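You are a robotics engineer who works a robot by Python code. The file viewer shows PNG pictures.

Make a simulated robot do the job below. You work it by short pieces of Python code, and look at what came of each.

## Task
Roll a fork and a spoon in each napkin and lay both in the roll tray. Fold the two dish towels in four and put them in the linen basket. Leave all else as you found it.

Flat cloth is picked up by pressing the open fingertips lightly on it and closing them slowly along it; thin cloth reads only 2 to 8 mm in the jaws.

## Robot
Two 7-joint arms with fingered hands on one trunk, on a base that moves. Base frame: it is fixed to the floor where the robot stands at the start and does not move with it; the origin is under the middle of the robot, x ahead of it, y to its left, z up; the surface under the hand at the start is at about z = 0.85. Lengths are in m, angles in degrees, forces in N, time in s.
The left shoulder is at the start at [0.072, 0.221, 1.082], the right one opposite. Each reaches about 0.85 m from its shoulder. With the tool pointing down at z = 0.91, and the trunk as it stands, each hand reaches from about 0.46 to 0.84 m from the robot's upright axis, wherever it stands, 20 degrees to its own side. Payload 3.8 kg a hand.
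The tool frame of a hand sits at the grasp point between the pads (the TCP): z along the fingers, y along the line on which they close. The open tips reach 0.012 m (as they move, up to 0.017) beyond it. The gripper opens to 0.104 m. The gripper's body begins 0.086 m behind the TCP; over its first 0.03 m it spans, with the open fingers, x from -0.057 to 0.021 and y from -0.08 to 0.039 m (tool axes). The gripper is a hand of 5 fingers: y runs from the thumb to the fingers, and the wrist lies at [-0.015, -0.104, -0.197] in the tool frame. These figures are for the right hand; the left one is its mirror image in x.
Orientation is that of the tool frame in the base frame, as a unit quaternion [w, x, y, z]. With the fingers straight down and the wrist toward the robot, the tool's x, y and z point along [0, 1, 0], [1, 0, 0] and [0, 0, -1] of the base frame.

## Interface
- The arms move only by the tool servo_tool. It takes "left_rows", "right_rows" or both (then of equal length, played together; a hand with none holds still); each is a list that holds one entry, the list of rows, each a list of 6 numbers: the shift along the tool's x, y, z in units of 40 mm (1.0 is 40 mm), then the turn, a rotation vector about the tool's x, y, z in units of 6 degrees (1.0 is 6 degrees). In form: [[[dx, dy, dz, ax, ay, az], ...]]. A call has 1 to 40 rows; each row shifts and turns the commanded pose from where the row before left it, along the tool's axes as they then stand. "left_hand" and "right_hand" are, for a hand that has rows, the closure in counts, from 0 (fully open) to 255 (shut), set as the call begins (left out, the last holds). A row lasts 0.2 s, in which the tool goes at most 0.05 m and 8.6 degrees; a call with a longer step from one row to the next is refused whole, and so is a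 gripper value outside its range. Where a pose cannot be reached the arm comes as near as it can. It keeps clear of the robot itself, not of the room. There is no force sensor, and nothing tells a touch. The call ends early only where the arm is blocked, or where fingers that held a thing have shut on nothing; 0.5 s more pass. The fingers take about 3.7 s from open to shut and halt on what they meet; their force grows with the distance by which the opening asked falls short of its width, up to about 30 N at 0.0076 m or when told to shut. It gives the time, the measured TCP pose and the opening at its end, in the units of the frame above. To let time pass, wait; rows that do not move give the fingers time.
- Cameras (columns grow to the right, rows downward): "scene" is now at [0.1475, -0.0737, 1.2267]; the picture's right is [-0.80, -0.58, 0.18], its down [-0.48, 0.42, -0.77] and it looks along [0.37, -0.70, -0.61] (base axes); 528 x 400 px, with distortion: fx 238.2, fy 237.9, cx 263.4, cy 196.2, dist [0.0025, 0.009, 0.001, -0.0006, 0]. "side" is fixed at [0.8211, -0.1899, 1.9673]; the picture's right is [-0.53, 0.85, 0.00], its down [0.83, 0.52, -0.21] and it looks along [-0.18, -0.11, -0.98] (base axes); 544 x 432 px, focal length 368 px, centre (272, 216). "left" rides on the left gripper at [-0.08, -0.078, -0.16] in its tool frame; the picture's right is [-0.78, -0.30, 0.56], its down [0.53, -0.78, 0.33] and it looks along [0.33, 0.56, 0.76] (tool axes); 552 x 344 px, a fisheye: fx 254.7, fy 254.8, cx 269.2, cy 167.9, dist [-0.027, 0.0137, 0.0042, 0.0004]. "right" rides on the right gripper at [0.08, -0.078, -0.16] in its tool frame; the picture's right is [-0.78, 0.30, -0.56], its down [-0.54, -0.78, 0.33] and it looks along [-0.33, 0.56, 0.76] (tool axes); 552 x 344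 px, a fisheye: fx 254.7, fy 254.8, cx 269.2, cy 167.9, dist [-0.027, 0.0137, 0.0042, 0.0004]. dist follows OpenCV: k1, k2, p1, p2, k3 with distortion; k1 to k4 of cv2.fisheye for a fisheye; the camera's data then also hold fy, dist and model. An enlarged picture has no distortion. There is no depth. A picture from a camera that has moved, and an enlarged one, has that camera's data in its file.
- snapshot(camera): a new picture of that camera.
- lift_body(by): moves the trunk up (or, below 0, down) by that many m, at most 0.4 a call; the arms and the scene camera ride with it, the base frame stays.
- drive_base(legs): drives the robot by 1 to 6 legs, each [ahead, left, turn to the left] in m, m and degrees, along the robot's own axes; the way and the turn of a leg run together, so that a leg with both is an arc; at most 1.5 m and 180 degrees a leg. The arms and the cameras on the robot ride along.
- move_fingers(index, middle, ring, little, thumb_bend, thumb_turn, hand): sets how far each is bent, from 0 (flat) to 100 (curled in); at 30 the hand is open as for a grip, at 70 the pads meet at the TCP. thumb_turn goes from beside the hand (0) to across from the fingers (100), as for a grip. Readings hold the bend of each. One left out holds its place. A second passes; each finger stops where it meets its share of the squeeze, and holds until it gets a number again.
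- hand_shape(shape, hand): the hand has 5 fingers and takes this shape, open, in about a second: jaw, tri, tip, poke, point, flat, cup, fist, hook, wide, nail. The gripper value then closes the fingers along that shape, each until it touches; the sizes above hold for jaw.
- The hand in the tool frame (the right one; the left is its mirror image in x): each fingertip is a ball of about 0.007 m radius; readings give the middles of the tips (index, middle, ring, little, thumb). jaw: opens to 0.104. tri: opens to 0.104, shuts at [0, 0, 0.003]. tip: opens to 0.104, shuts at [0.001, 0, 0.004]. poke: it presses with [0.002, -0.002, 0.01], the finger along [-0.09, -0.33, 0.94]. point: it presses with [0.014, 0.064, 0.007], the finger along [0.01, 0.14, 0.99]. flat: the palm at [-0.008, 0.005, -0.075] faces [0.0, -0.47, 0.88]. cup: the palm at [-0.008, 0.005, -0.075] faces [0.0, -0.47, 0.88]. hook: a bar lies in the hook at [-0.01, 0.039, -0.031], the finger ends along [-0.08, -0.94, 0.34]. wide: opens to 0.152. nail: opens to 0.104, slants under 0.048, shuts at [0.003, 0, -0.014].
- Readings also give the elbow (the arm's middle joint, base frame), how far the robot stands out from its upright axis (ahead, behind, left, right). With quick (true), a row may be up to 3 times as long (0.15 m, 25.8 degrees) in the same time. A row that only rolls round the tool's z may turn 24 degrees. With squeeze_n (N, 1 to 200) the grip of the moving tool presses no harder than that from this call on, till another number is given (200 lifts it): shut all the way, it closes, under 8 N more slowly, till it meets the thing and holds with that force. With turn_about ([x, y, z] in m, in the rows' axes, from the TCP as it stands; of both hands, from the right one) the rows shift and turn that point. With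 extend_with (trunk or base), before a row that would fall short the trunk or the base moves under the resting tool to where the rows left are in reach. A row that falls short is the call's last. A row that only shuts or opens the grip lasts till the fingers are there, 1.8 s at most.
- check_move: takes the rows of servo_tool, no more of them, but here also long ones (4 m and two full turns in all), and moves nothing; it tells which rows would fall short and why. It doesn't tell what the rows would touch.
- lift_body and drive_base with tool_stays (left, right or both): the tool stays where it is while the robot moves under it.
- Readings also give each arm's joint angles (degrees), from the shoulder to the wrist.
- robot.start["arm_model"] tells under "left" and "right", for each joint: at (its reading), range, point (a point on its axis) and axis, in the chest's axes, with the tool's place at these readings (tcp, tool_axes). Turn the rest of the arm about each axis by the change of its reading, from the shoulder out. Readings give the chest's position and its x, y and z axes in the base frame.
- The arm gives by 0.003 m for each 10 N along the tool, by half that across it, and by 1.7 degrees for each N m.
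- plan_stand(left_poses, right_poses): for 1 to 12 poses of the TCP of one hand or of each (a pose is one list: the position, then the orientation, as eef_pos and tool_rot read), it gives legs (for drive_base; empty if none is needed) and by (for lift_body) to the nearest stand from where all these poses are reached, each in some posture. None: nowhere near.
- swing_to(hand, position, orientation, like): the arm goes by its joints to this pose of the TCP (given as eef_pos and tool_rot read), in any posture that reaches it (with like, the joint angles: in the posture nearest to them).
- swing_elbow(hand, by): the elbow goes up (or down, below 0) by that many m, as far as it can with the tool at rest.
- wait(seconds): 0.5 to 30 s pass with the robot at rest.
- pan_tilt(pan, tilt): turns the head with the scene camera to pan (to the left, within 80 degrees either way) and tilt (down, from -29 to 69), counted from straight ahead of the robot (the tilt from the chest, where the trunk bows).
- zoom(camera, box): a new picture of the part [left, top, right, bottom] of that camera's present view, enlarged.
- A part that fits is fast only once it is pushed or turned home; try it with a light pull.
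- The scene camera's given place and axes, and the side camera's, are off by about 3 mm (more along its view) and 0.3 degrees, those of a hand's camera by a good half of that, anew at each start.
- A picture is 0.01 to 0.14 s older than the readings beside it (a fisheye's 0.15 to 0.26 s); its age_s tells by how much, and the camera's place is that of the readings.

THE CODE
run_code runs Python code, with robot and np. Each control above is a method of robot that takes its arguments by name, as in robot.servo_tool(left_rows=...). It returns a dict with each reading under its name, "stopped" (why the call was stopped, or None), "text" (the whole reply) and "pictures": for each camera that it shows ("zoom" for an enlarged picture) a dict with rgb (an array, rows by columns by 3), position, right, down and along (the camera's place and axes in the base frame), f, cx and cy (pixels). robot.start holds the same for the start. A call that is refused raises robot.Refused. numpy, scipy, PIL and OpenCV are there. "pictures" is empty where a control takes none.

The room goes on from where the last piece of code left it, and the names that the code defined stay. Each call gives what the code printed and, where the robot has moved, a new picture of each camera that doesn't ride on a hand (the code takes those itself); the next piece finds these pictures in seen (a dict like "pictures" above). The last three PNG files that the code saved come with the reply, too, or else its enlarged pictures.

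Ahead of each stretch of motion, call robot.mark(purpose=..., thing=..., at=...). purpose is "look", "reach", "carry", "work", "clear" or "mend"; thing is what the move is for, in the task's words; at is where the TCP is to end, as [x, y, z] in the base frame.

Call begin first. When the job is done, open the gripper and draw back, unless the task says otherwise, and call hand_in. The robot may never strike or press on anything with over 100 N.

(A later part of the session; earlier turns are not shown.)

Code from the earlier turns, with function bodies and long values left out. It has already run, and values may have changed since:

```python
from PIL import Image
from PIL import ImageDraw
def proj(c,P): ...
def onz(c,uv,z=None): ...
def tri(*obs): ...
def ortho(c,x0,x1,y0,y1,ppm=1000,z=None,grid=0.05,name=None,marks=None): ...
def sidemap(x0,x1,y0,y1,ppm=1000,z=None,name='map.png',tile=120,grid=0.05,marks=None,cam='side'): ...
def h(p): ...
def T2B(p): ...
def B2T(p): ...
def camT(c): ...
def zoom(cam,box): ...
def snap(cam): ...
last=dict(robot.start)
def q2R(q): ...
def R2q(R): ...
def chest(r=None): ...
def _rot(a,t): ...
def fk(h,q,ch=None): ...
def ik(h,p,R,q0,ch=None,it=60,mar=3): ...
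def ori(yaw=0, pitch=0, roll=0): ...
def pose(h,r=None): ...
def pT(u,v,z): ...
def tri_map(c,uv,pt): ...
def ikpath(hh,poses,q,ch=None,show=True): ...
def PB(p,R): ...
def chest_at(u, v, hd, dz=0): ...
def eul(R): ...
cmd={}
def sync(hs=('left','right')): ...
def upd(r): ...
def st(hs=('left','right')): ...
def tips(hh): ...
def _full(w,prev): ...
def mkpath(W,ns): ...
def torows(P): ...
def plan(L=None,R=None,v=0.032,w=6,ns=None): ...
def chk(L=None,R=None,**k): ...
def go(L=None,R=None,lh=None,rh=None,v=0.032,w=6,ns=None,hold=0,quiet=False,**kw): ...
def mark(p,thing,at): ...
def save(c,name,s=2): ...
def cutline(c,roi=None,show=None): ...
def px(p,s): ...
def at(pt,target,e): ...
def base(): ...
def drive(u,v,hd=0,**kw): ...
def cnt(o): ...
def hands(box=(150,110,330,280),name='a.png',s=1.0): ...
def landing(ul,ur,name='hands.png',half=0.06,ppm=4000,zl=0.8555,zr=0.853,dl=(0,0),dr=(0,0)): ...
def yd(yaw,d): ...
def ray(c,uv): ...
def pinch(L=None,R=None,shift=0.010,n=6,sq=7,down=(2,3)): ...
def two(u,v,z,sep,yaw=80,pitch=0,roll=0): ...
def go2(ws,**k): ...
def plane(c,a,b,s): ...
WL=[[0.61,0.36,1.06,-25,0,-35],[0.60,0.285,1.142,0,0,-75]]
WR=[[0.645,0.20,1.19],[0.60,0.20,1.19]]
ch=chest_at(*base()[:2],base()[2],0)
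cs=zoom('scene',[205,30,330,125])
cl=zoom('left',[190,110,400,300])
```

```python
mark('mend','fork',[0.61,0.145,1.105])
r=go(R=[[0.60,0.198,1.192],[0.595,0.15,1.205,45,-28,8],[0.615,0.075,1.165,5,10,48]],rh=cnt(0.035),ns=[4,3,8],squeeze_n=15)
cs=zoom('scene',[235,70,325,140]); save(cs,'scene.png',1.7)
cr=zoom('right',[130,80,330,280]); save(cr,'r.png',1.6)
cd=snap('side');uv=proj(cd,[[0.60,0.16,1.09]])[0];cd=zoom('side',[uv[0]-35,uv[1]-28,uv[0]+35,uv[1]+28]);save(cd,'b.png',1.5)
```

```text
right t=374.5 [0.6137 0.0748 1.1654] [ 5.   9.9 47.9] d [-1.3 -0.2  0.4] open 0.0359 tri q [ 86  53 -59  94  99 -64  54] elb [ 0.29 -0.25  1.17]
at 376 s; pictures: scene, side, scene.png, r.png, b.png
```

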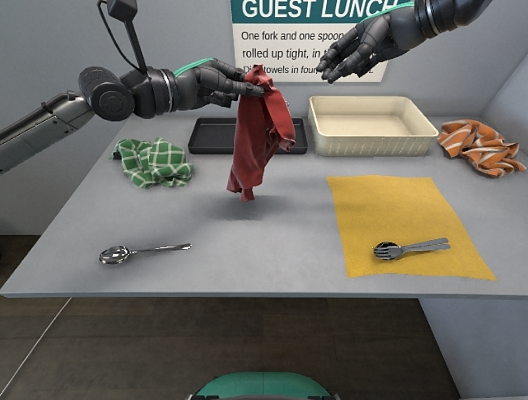

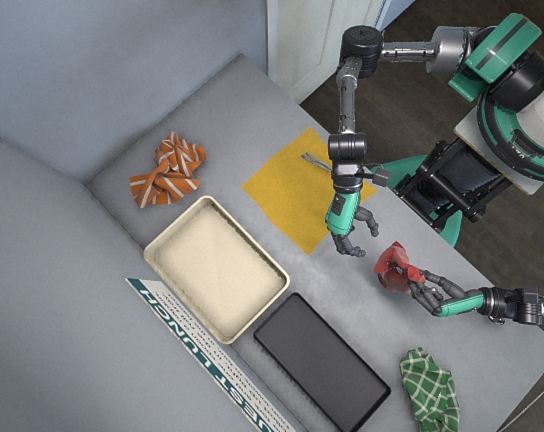

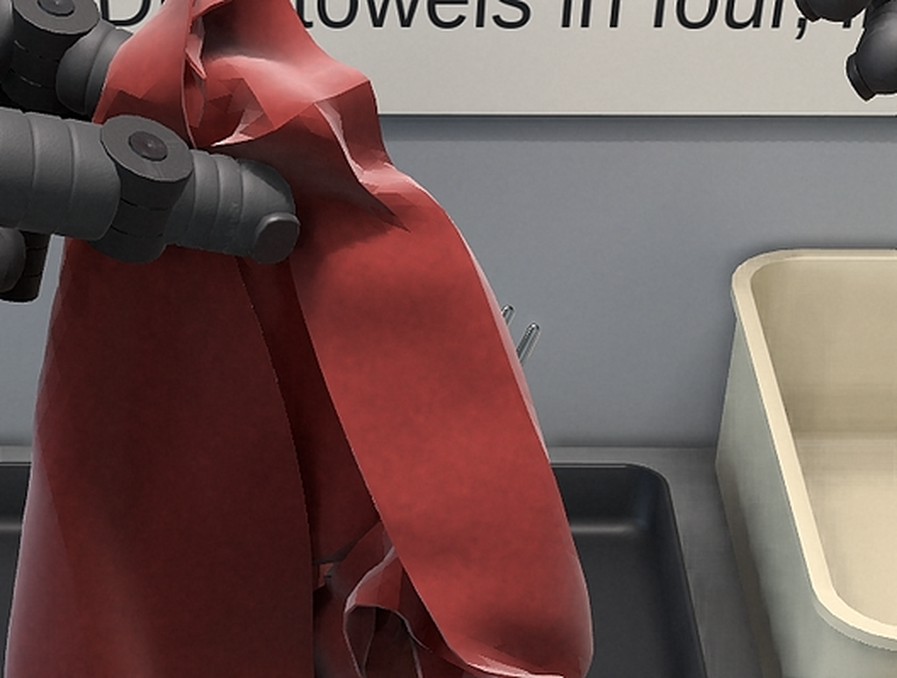

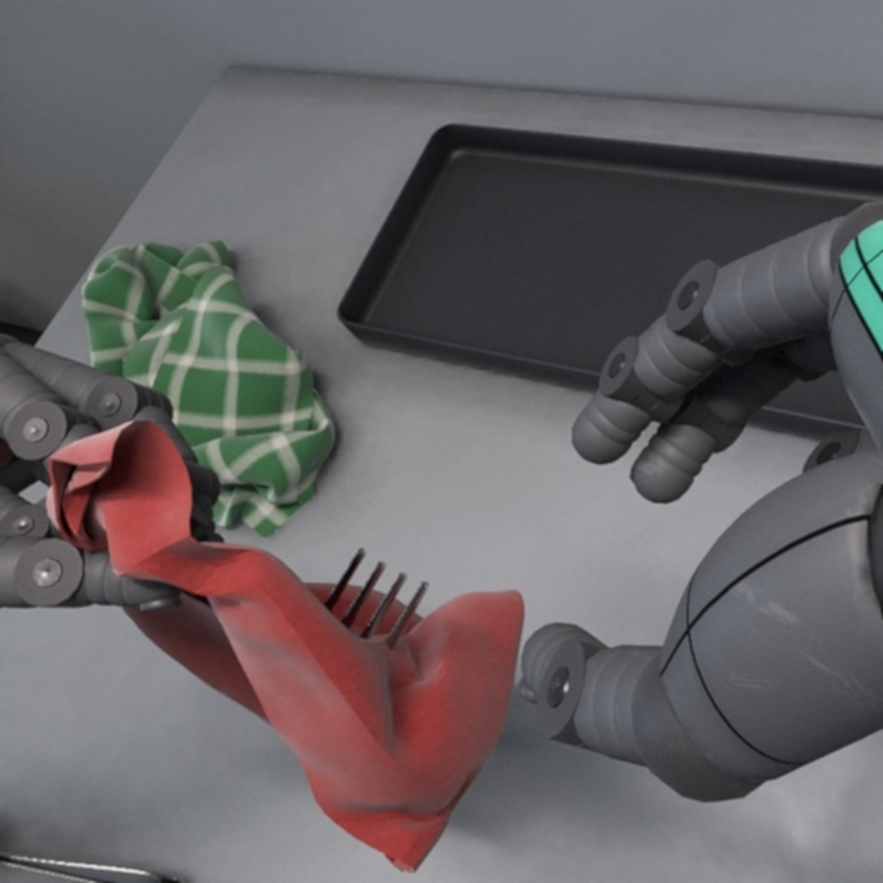

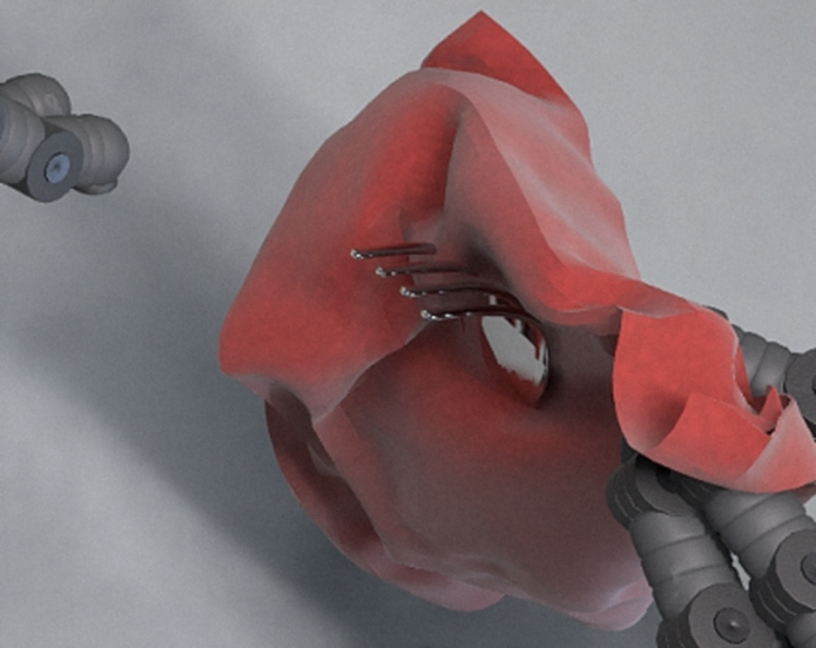

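```python
Rr=[(362,552),(381,566),(402,576),(425,585)];D=[(426,316),(405,292),(380,272),(355,254)]
TP=[]
for a,b in zip(Rr,D):
    p,res=tri((cr,px(a,1.6)),(cd,px(b,1.5)));print(p.round(4),res);TP.append(p)
TP=np.array(TP)
for a,b in (((508,311),D[2]),((534,329),D[3])): print('scene+side',*[x.round(4) for x in tri((cs,px(a,1.7)),(cd,px(b,1.5)))])
t=np.cross(plane(cs,(534,329),(520,362),1.7),plane(cd,(355,254),(432,248),1.5));t/=np.linalg.norm(t);t*=np.sign(t[2])
t2=np.cross(plane(cr,(425,585),(392,642),1.6),plane(cd,(355,254),(432,248),1.5));t2/=np.linalg.norm(t2);t2*=np.sign(t2[2])
w=TP[3]-TP[0];print(np.linalg.norm(w));w/=np.linalg.norm(w);n=np.cross(t,w);print('t',t.round(2),t2.round(2),'w',w.round(2),'n',n.round(2),t@w)
# right fingertip as a check of the offset
print(tips('right')[[0,1,4]].round(4))
print('thumb',*[x.round(4) for x in tri((cr,px((552,650),1.6)),(cd,px((100,152),1.5)))])
```

```text
[0.6059 0.1537 1.1297] [0.0025 0.0025]
[0.6045 0.1483 1.1267] [0.0026 0.0026]
[0.6042 0.1429 1.1237] [0.0027 0.0027]
[0.6042 0.1376 1.12  ] [0.0025 0.0025]
scene+side [0.6048 0.1421 1.1181] [0.0001 0.0001]
scene+side [0.6047 0.1368 1.1146] [0.0002 0.0002]
0.01889563865994293
t [ 0.54 -0.39  0.74] [ 0.62 -0.47  0.63] w [-0.09 -0.85 -0.51] n [ 0.84  0.21 -0.5 ] -0.09566695174399717
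[[0.6366 0.0858 1.1658]
 [0.636  0.0738 1.1521]
 [0.5872 0.0749 1.1675]]
thumb [0.6094 0.1004 1.0876] [0.014 0.014]
at 376 s; pictures: none, as the robot has not moved
```

```python
T3=tips('right')[[0,1,4]]
def crop(cam,P,h,name,s=1.3):
    c=snap(cam);uv=proj(c,[np.mean(P,0)])[0];c=zoom(cam,[uv[0]-h,uv[1]-h*0.76,uv[0]+h,uv[1]+h*0.76])
    I=Image.fromarray(c['rgb']);I=I.resize((int(I.width*s),int(I.height*s)),Image.LANCZOS);d=ImageDraw.Draw(I)
    for p,q in zip(P,proj(c,P)):
        rr=0.007*c['f']/((p-c['position'])@c['along'])*s;x,y=(q+0.5)*s
        d.ellipse([x-rr,y-rr,x+rr,y+rr],outline=(255,0,255))
    I.save(name);return c
crop('scene',T3,24,'scene.png');crop('side',T3,24,'b.png')
t=np.array([0.57,-0.40,0.72]);t/=np.linalg.norm(t);w=np.array([-0.07,-0.85,-0.52]);w-=t*(t@w);w/=np.linalg.norm(w);n=np.cross(t,w)
ph=np.radians(42);z=-np.cos(ph)*t-np.sin(ph)*w;Rg=np.stack([np.cross(n,z),n,z],1);print(eul(Rg).round(1))
C=np.array([0.6052,0.145,1.1197]);d=ray(cr,px((392,571),1.6));Ct=cr['position']+d*((C-cr['position'])@d);print(Ct-C,d)
```

```text
[16.7 30.9 75.1]
[-0.00216272  0.00446603  0.00259456] [ 0.11965548  0.54141446 -0.83219766]
at 380 s; pictures: scene.png, b.png
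```

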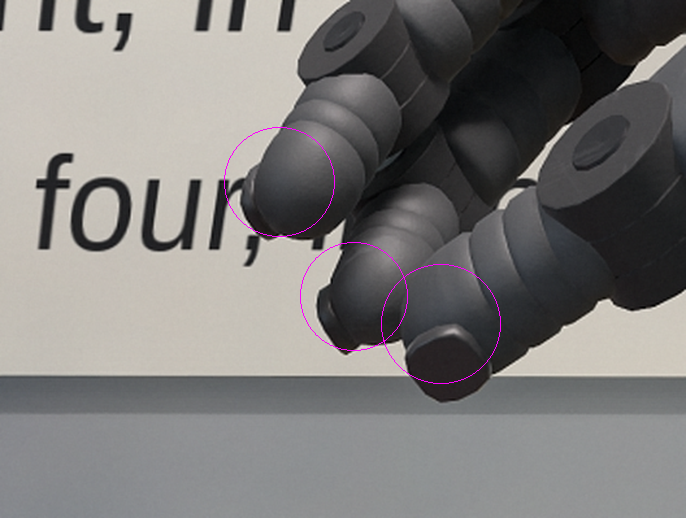

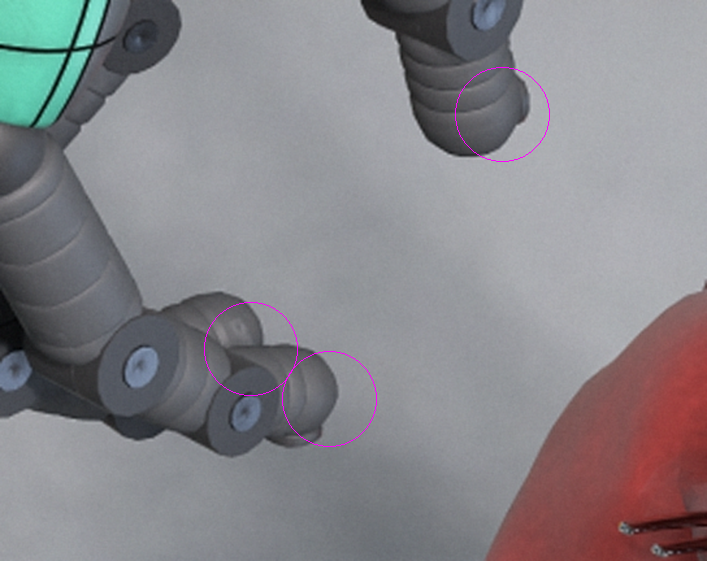

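```python
e=list(eul(Rg));G=C+np.array([-0.0025,0.0043,0.002])-0.010*t+0.001*w-0.0035*z
W=[[*(G-0.045*z+0.004*n),*e],[*(G+0.003*n),*e]]
chk(R=W,ns=[6,5])
r=go(R=W,ns=[6,5],rh=cnt(0.022),squeeze_n=15)
cr=zoom('right',[190,150,310,270]); save(cr,'r.png',1.6)
crop('side',tips('right')[[0,1,4]]+[0.003,-0.0045,0],24,'b.png');crop('scene',tips('right')[[0,1,4]]+[0.003,-0.0045,0],24,'scene.png')
```

```text
rows 11
every row is in reach
right fingertips at the last pose, as now bent (base frame): [[0.642, 0.015, 1.108], [0.633, 0.009, 1.093], [0.611, -0.054, 1.109], [0.604, -0.063, 1.101], [0.595, 0.009, 1.126]]
right t=385.2 [0.599  0.1497 1.1137] [16.6 30.6 74.8] d [-1.8 -0.3  0.4] open 0.0206 tri q [ 74  44 -57  86 116 -61  59] elb [ 0.31 -0.22  1.12]
at 387 s; pictures: scene, side, r.png, b.png, scene.png
```

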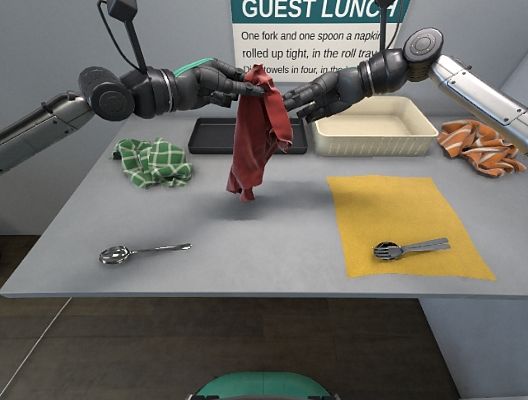

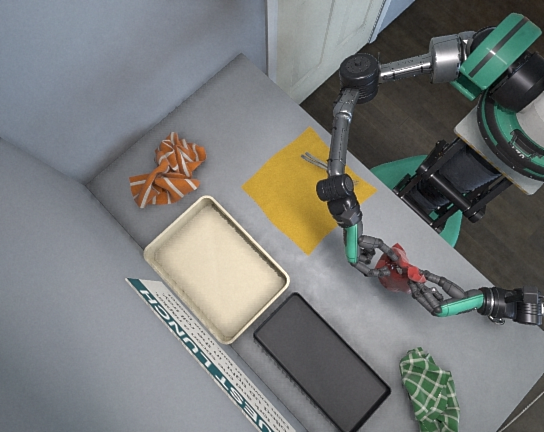

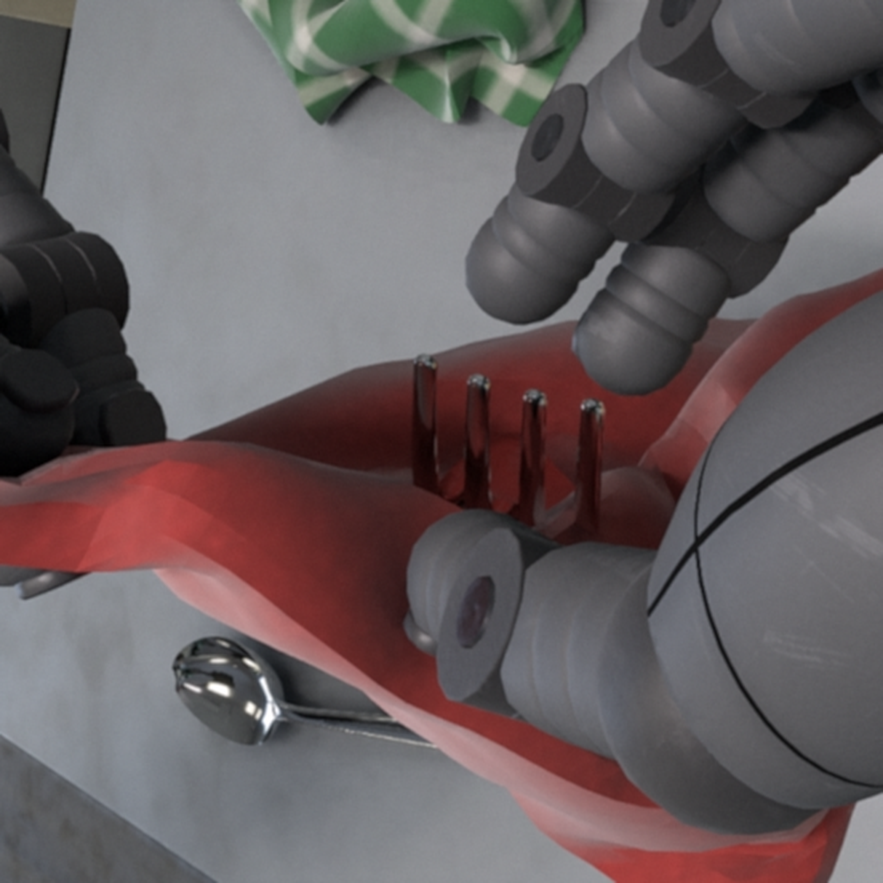

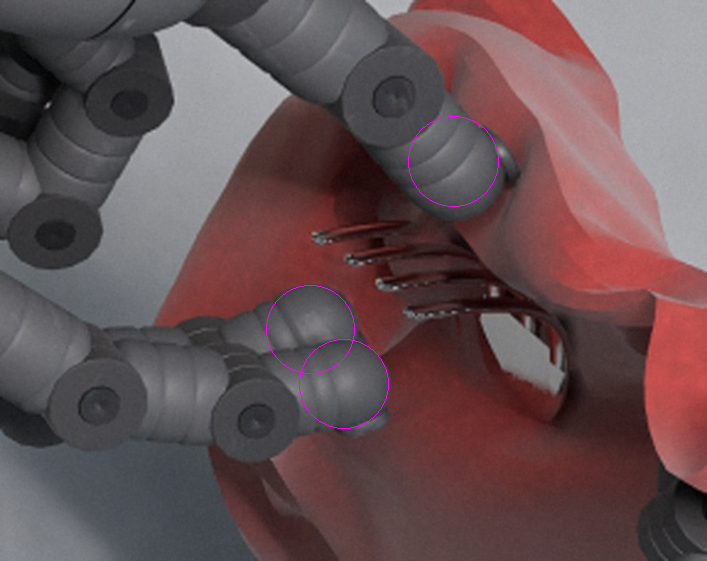

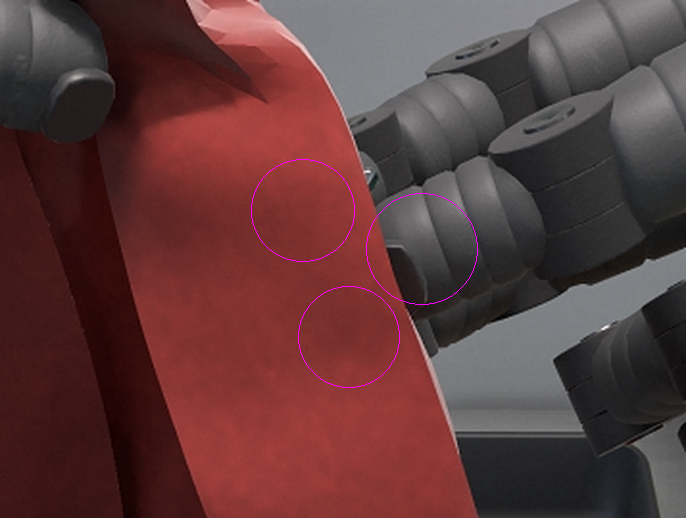

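```python
p=cmd['right'][:3]+0.002*z-0.002*t-0.001*n
r=go(R=[[*p],[]],rh=255,squeeze_n=10,ns=[3,5])
cr=zoom('right',[170,130,330,290]); save(cr,'r.png',1.6)
c=zoom('scene',[200,55,340,215]); save(c,'scene.png',1.6)
```

```text
right t=391.9 [0.5972 0.1522 1.1121] [16.7 30.7 74.7] d [-0.9 -0.1  0.2] open 0.0 tri q [ 73  44 -58  87 115 -60  60] elb [ 0.31 -0.22  1.12]
at 393 s; pictures: scene, side, r.png, scene.png
```

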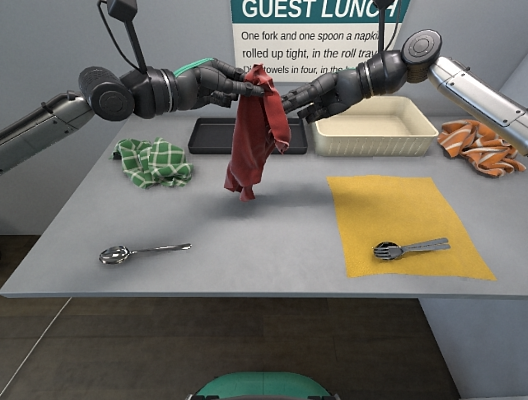

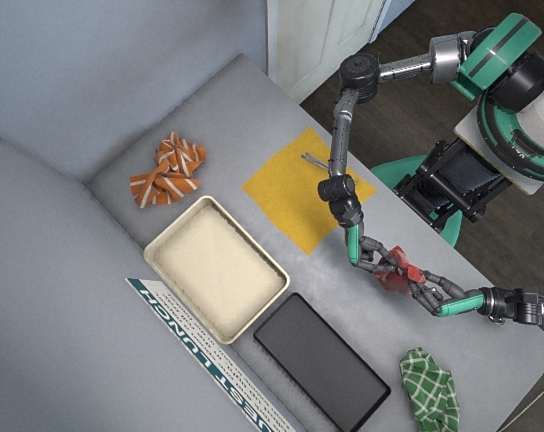

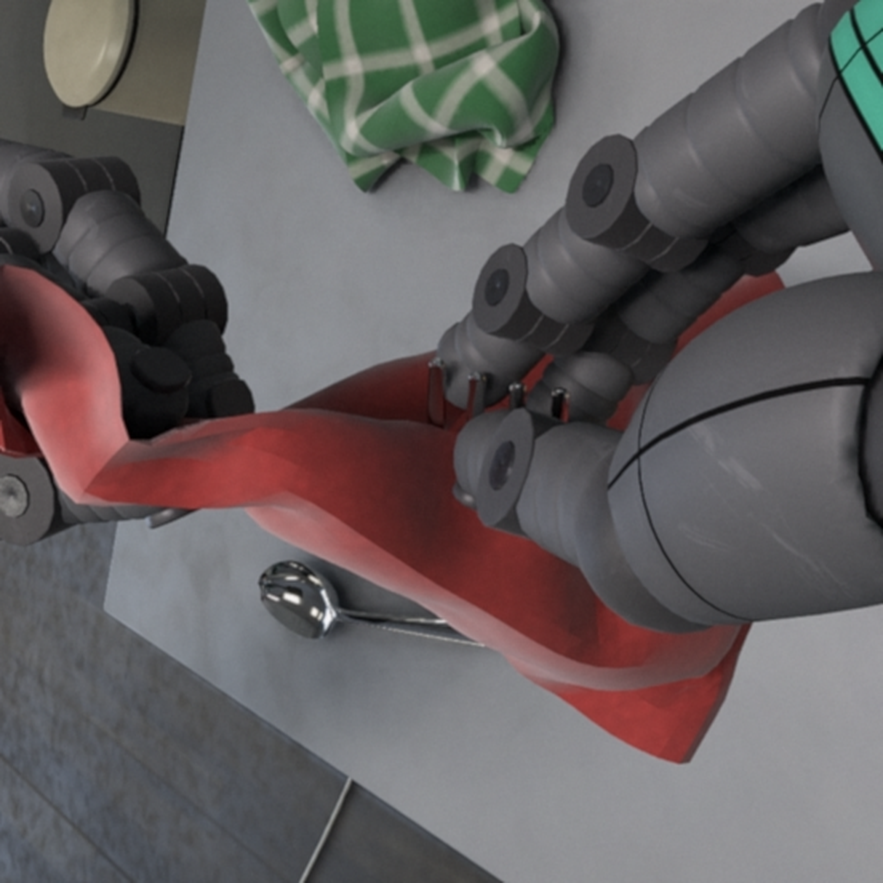

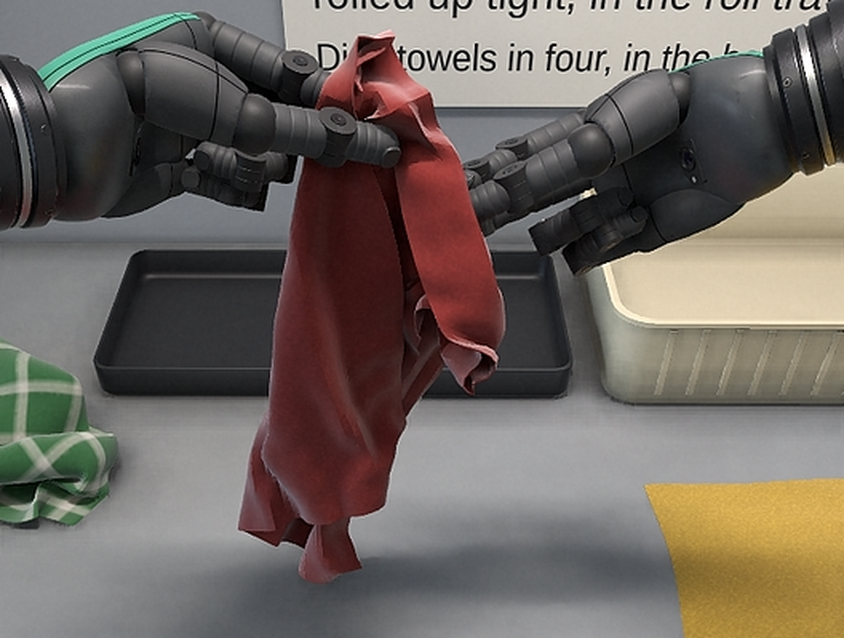

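```python
mark('mend','fork',[0.607,0.09,1.19])
r=go(L=[[0.585,0.235,1.12],[0.578,0.255,1.07]],R=[[0.60,0.135,1.125],[0.606,0.11,1.165]],lh=255,rh=255,squeeze_n=15,ns=[4,5])
c=zoom('scene',[190,40,350,215]); save(c,'scene.png',1.8)
cr=zoom('right',[130,110,350,320]); save(cr,'r.png',1.6)
```

```text
left t=395.7 [0.5771 0.2545 1.0706] [  0.1  -0.3 -75.2] d [-0.9 -0.5  0.6] open 0.0 tri q [ 49  62 -50 113  99 -18  51] elb [0.21 0.65 1.09]
right t=395.7 [0.604  0.1105 1.1643] [16.7 30.7 74.7] d [-2.   0.5 -0.7] open 0.0 tri q [ 78  46 -55  82 119 -68  59] elb [ 0.31 -0.23  1.14]
at 397 s; pictures: scene, side, scene.png, r.png
```

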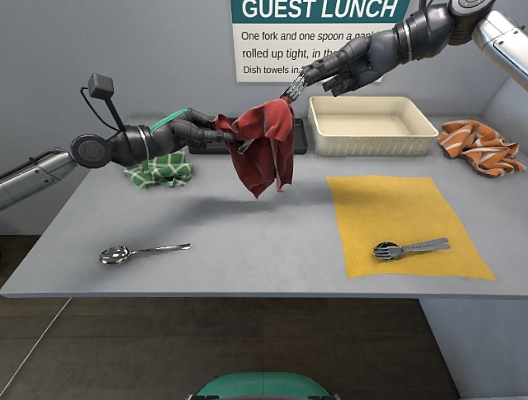

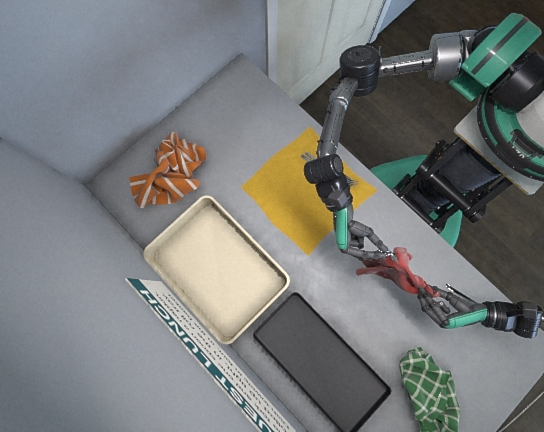

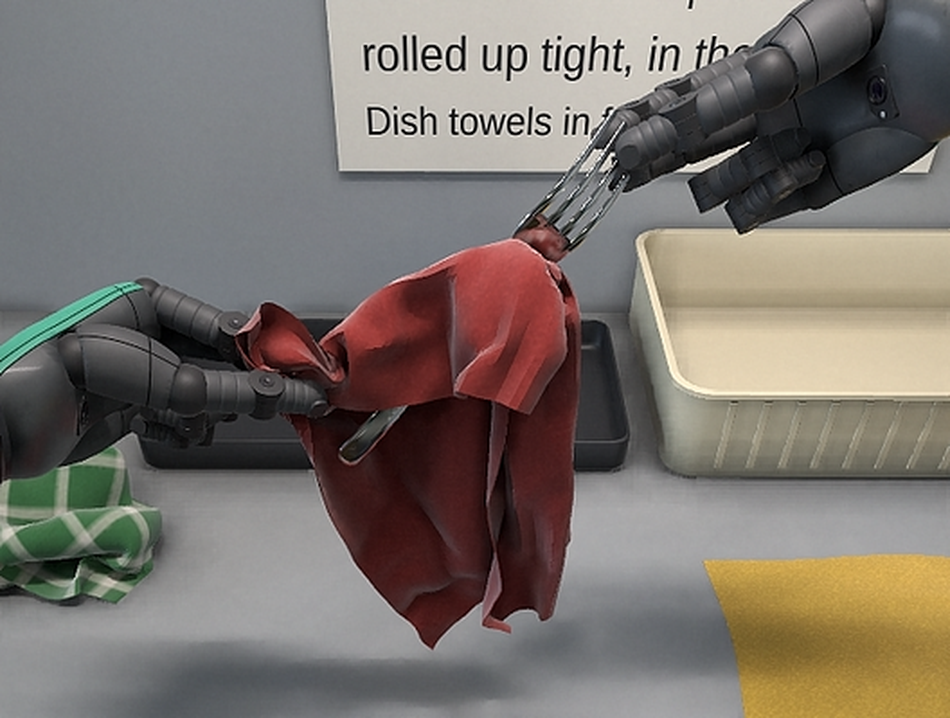

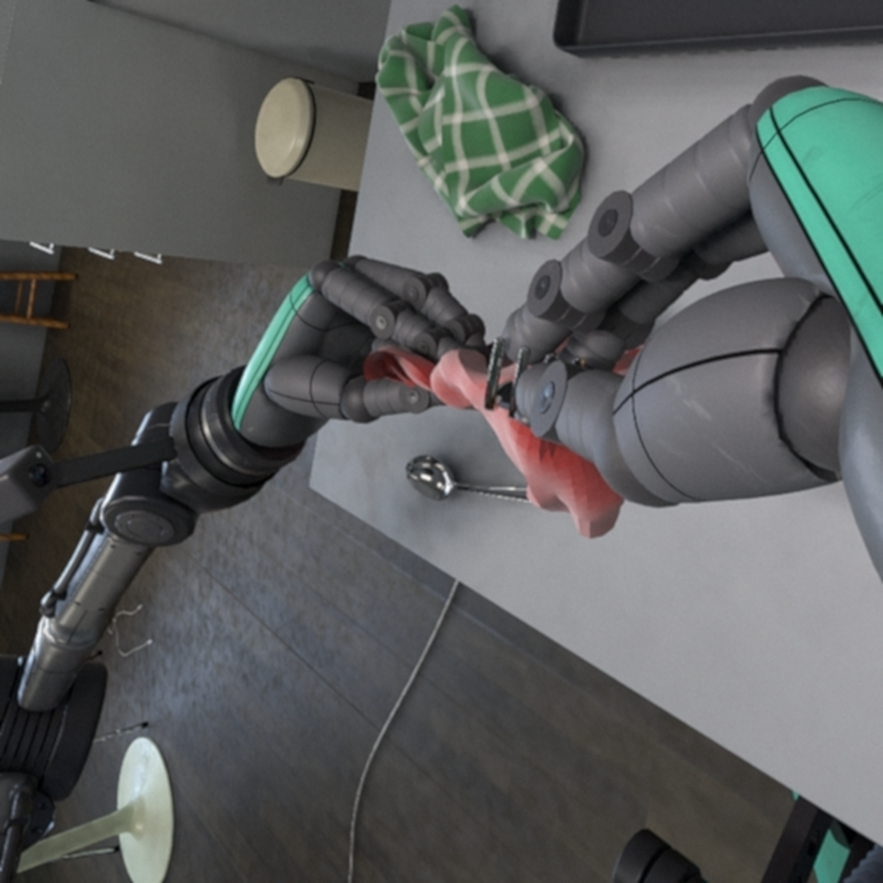

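```python
r=go(L=[[0.577,0.262,1.06]],R=[[0.607,0.102,1.174]],lh=255,rh=255,squeeze_n=20,ns=[4])
c=zoom('scene',[215,45,335,175]); save(c,'scene.png',2)
```

```text
left t=399.4 [0.5762 0.2623 1.0603] [  0.1  -0.2 -75.1] d [-0.8  0.3  0.3] open 0.0 tri q [ 46  62 -49 112 103 -19  46] elb [0.21 0.65 1.09]
right t=399.4 [0.6055 0.102  1.1747] [16.7 30.6 74.6] d [-1.5  0.   0.7] open 0.0 tri q [ 79  46 -54  81 120 -70  59] elb [ 0.31 -0.23  1.15]
at 400 s; pictures: scene, side, scene.png
```

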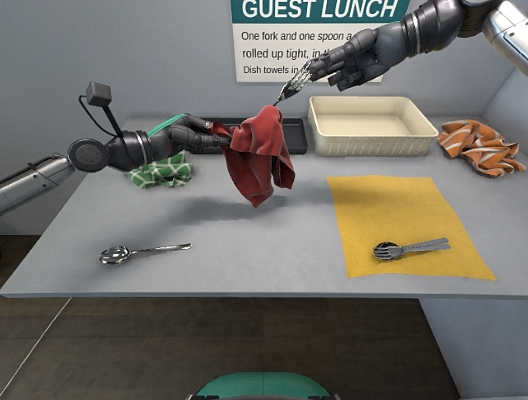

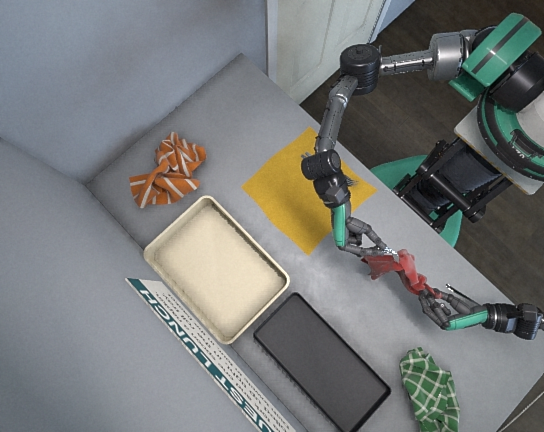

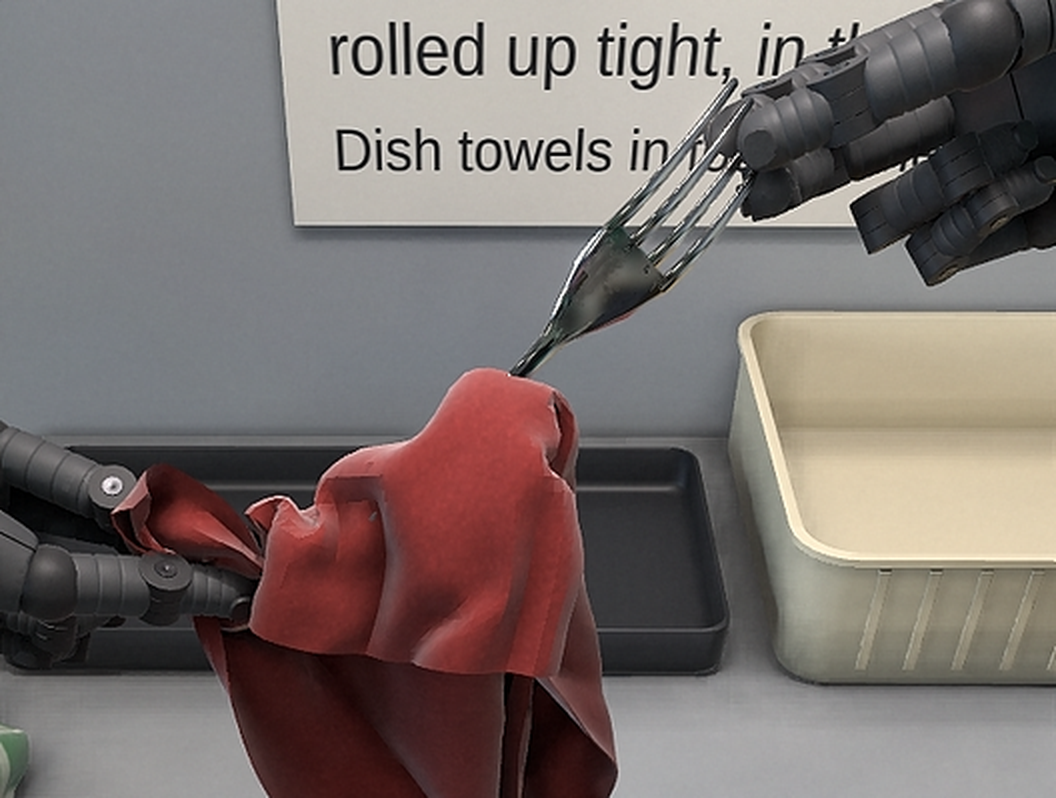

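```python
r=go(L=[[0.56,0.33,1.035]],R=[[0.615,0.01,1.255,12,22,68]],lh=255,rh=255,squeeze_n=15,ns=[8])
cs=zoom('scene',[150,0,400,225]); save(cs,'scene.png',1.9)
cd=snap('side');uv=proj(cd,[[0.58,0.07,1.2]])[0];cd=zoom('side',[uv[0]-60,uv[1]-48,uv[0]+60,uv[1]+48]);save(cd,'b.png',1.5)
```

```text
left t=404.5 [0.5585 0.3304 1.0355] [  0.2  -0.2 -75. ] d [-1.5  0.4  0.5] open 0.0 tri q [ 26  68 -31 112 128 -23  18] elb [0.16 0.67 1.09]
right t=404.5 [0.6131 0.009  1.2555] [12.3 21.8 68.1] d [-1.9 -1.   0.5] open 0.0 tri q [ 89  50 -51  73 120 -80  51] elb [ 0.3  -0.25  1.19]
at 406 s; pictures: scene, side, scene.png, b.png
```

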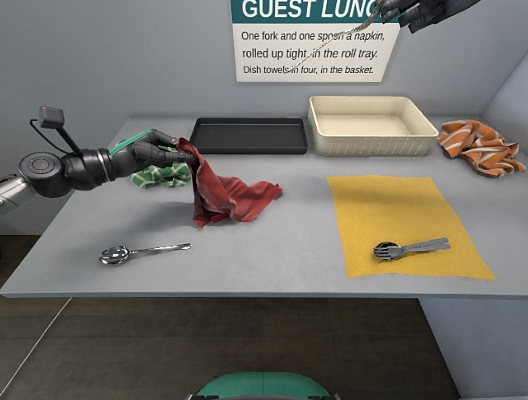

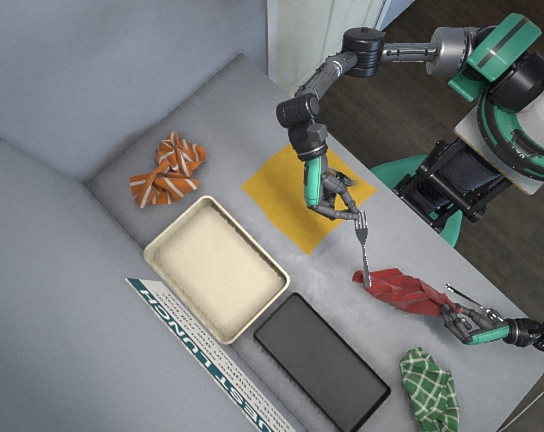

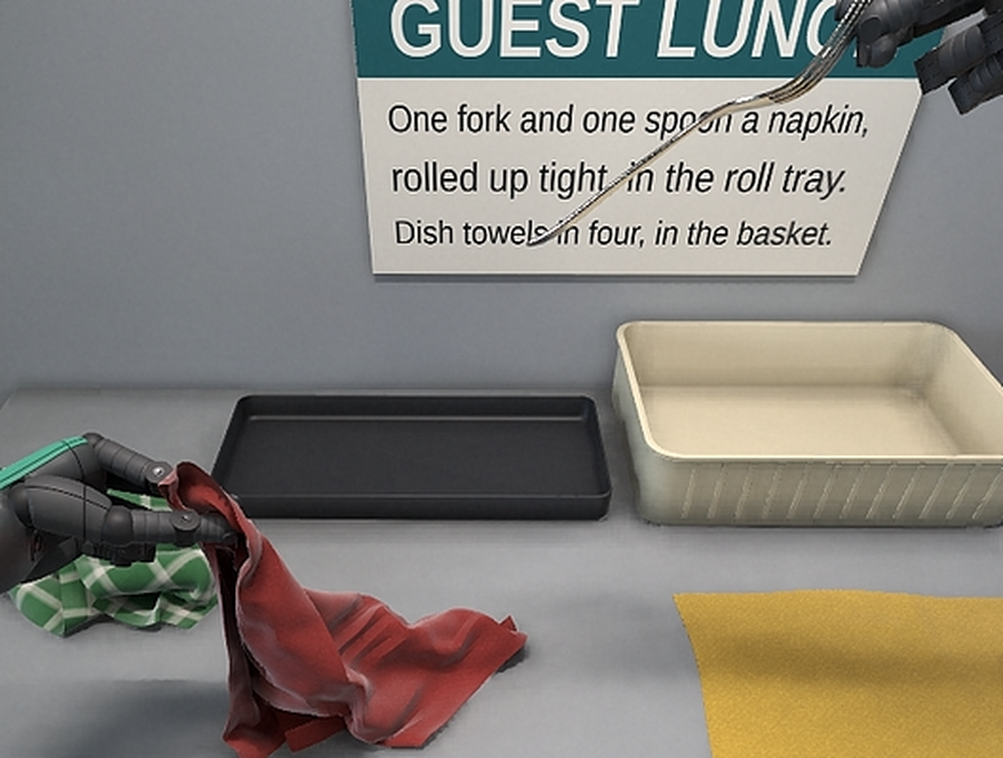

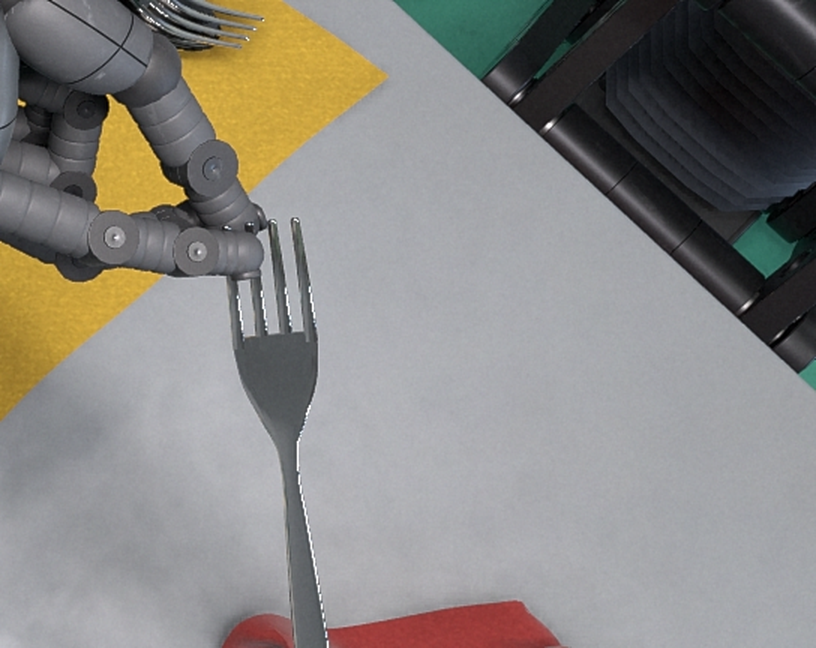

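```python
cs=zoom('scene',[275,0,405,98]); save(cs,'scene.png',1.9)
cd=zoom('side',[315,200,425,295]);save(cd,'b.png',1.8)
cr=zoom('right',[120,60,360,290]); save(cr,'r.png',1.8)
```

```text
at 410 s; pictures: scene.png, b.png, r.png
```

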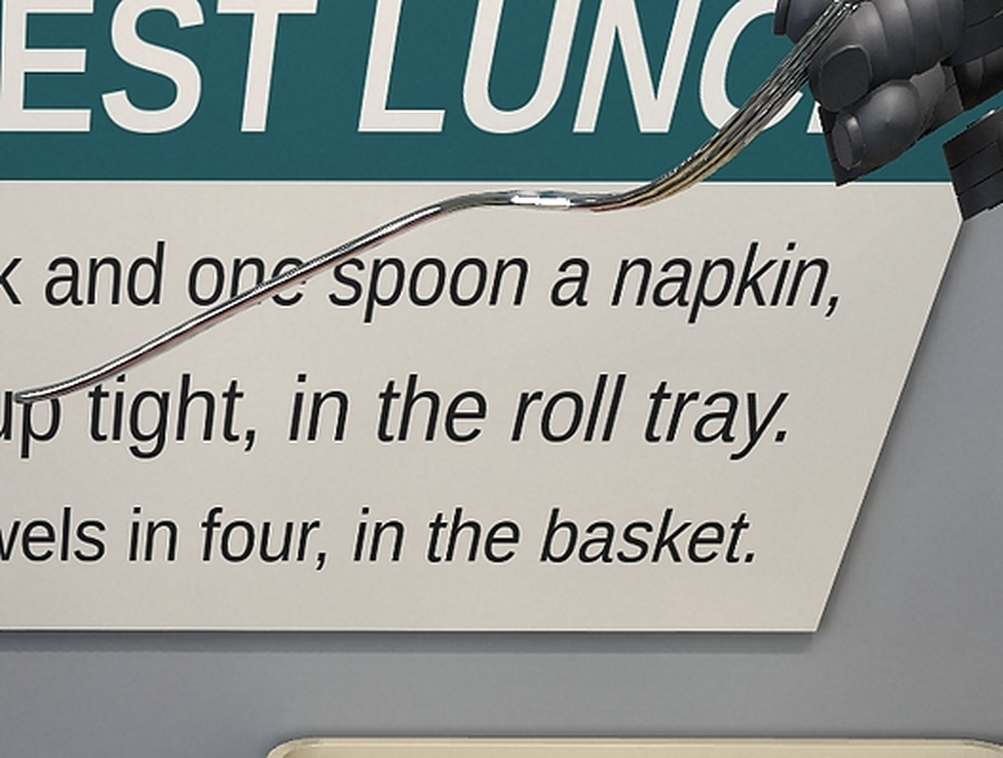

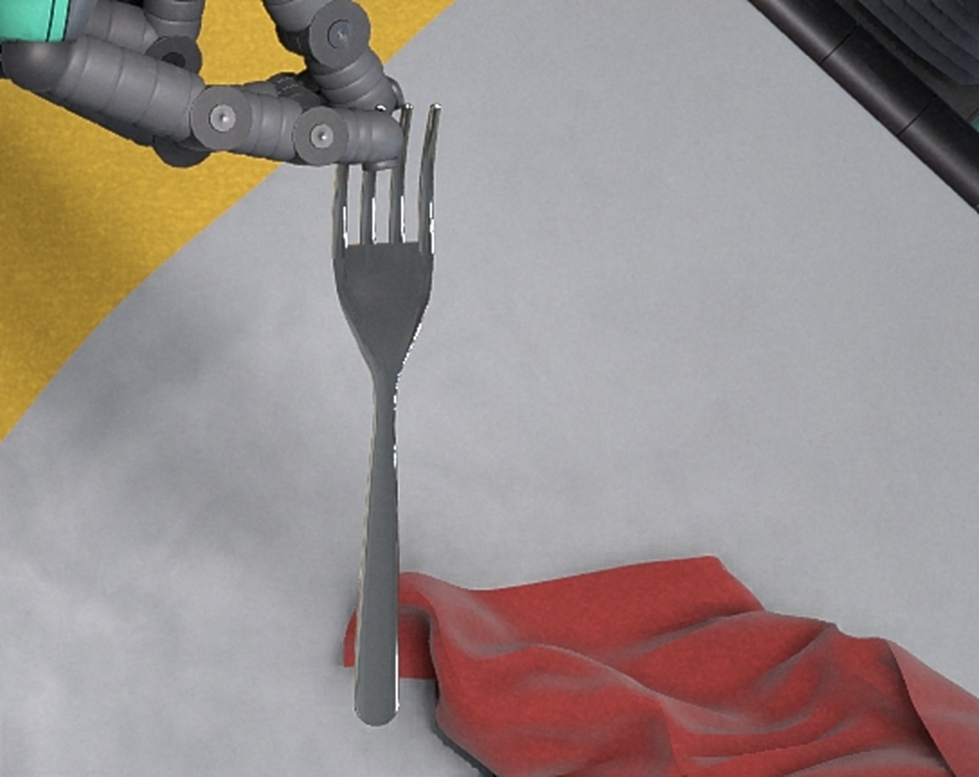

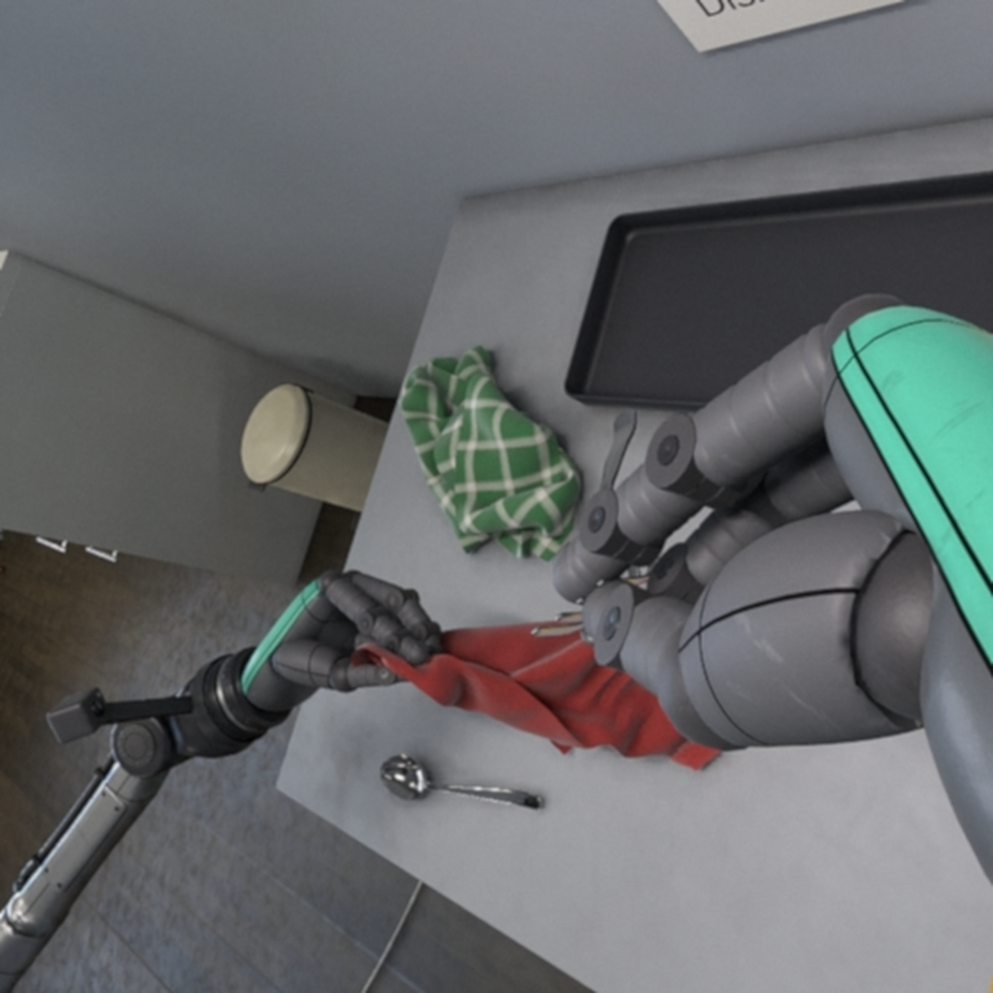

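```python
E,res=tri((cs,px((18,400),1.9)),(cd,px((376,722),1.8)));print('end',E.round(3),res)
N,res=tri((cs,px((480,198),1.9)),(cd,px((386,378),1.8)));print('neck',N.round(3),res)
Bm,res=tri((cs,px((680,185),1.9)),(cd,px((383,235),1.8)));print('belly',Bm.round(3),res)
p,Rn=pose('right');off=np.array([-0.003,0.004,0.001])
El,Nl,Bl=[Rn.T@(x+off-p) for x in (E,N,Bm)];print(El.round(3),Nl.round(3),Bl.round(3))
body=np.array([[-0.058,-0.01,-0.06],[-0.045,-0.01,-0.05],[-0.058,0.0,-0.12],[0,-0.068,-0.10],[-0.04,-0.05,-0.129],[-0.015,-0.104,-0.197],[0.08,-0.078,-0.16],[-0.009,0.04,-0.04]])
for o in ([12,22,68],[12,0,68],[12,-15,55],[20,-25,45],[20,-35,35],[30,-40,25],[30,-45,10]):
    R_=ori(*o);print(o,'end',(R_@El).round(3),'belly',(R_@Bl).round(3),'face normal',(R_@Rn.T@np.array([0.3,0.3,0.9])).round(2),'body z',(body@R_.T)[:,2].round(3))
```

```text
end [0.707 0.14  1.168] [0.0175 0.0175]
neck [0.653 0.06  1.225] [0.0021 0.0021]
belly [0.628 0.031 1.233] [0.002 0.002]
[0.008 0.141 0.118] [0.008 0.055 0.047] [-0.004  0.024  0.027]
[12, 22, 68] end [ 0.091  0.134 -0.087] belly [ 0.012  0.026 -0.022] face normal [0.3 0.3 0.9] body z [-0.025 -0.018 -0.008  0.06   0.029  0.094  0.154 -0.009]
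[12, 0, 68] end [ 0.115  0.139 -0.037] belly [ 0.019  0.028 -0.014] face normal [-0.05  0.23  0.97] body z [-0.031 -0.023 -0.009  0.037  0.011  0.06   0.134  0.007]
[12, -15, 55] end [ 0.128  0.13  -0.023] belly [ 0.024  0.025 -0.012] face normal [-0.32  0.38  0.86] body z [-0.015 -0.01   0.021  0.038  0.027  0.07   0.132  0.025]
[20, -25, 45] end [ 0.121  0.138 -0.011] belly [ 0.024  0.025 -0.01 ] face normal [-0.52  0.44  0.72] body z [-0.003 -0.001  0.04   0.035  0.036  0.073  0.121  0.037]
[20, -35, 35] end [0.133 0.127 0.006] belly [ 0.028  0.023 -0.006] face normal [-0.62  0.54  0.56] body z [0.007 0.007 0.053 0.028 0.039 0.065 0.1   0.046]
[30, -40, 25] end [0.123 0.136 0.011] belly [ 0.027  0.024 -0.004] face normal [-0.72  0.54  0.42] body z [0.016 0.014 0.065 0.026 0.044 0.065 0.087 0.051]
[30, -45, 10] end [0.143 0.115 0.019] belly [ 0.031  0.018 -0.002] face normal [-0.67  0.7   0.22] body z [0.028 0.022 0.076 0.022 0.05  0.062 0.066 0.055]
at 410 s; pictures: none, as the robot has not moved
```

```python
W=[[0.60,0.01,1.10,-5,15,65],[0.575,0.015,0.96,-28,5,60],[0.57,0.02,0.915,-33,0,58],[0.568,0.02,0.885,-33,-14,54]]
ikpath('right',[(w[:3],ori(*w[3:])) for w in W],np.array(last['right_joint angles']),chest_at(*base()))
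for w in W: print((w[:3]+ori(*w[3:])@El).round(3))
chk(R=W)
cs=zoom('scene',[275,0,405,98]); save(cs,'scene.png',1.2)
```

```text
[0.6  0.01 1.1 ] err 0.0000 worst 0.0000 [ 65.  71. -54. 104. 109. -43.  56.] elbow [ 0.21 -0.3   1.15]
[0.575 0.015 0.96 ] err 0.0001 worst 0.0002 [ 42.  75. -58. 123.  19. -28. 133.] elbow [ 0.17 -0.31  1.12]
[0.57  0.02  0.915] err 0.0000 worst 0.0000 [ 32.  69. -56. 123.  -4. -36. 143.] elbow [ 0.17 -0.3   1.09]
[0.568 0.02  0.885] err 0.0000 worst 0.0000 [ 26.  64. -57. 120. -27. -41. 146.] elbow [ 0.16 -0.29  1.06]
[0.734 0.109 1.022]
[0.745 0.045 0.896]
[0.745 0.03  0.859]
[0.75  0.021 0.858]
rows 15
every row is in reach
right fingertips at the last pose, as now bent (base frame): [[0.567, -0.109, 0.891], [0.552, -0.114, 0.875], [0.501, -0.152, 0.902], [0.493, -0.16, 0.895], [0.558, -0.111, 0.885]]
at 413 s; pictures: scene, side, scene.png
```

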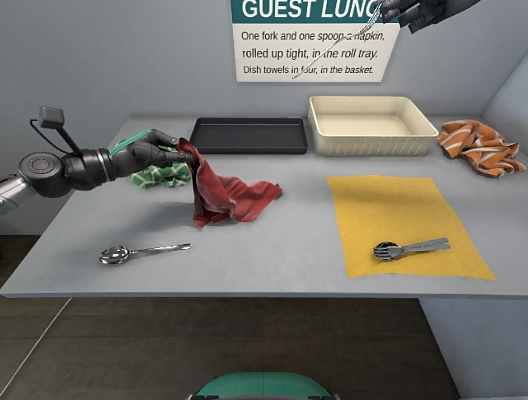

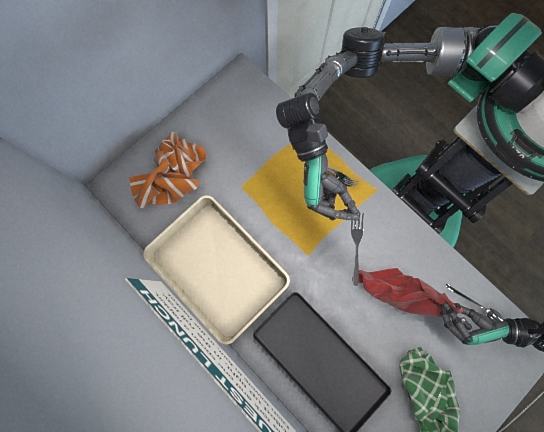

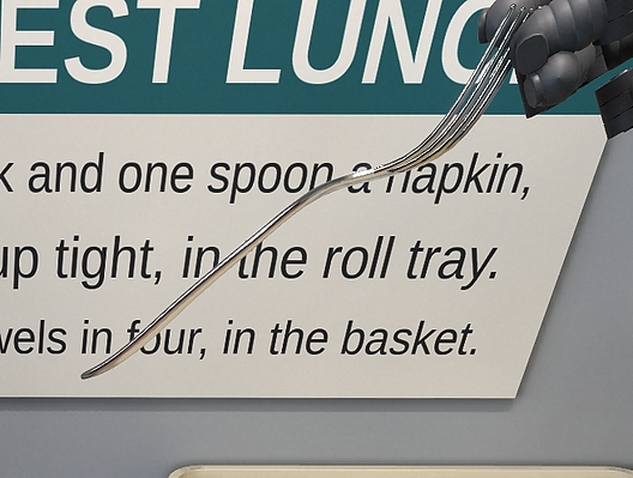

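```python
mark('mend','fork',[0.56,0.02,0.885])
r=go(R=[[0.59,0.01,1.10,-3,15,65],[0.565,0.015,0.965,-22,4,60]],v=0.035,squeeze_n=15)
cs=zoom('scene',[270,120,440,250]); save(cs,'scene.png',1.8)
sidemap(0.46,0.82,-0.15,0.2,2500,0.89,'map.png',tile=130,grid=0.02)
```

```text
right t=415.1 [0.5631 0.0147 0.9649] [-21.8   4.   59.9] d [-1.9 -0.3 -0.1] open 0.0 tri q [ 39  77 -55 123  28 -21 121] elb [ 0.16 -0.32  1.13]
at 417 s; pictures: scene, side, scene.png, map.png
```

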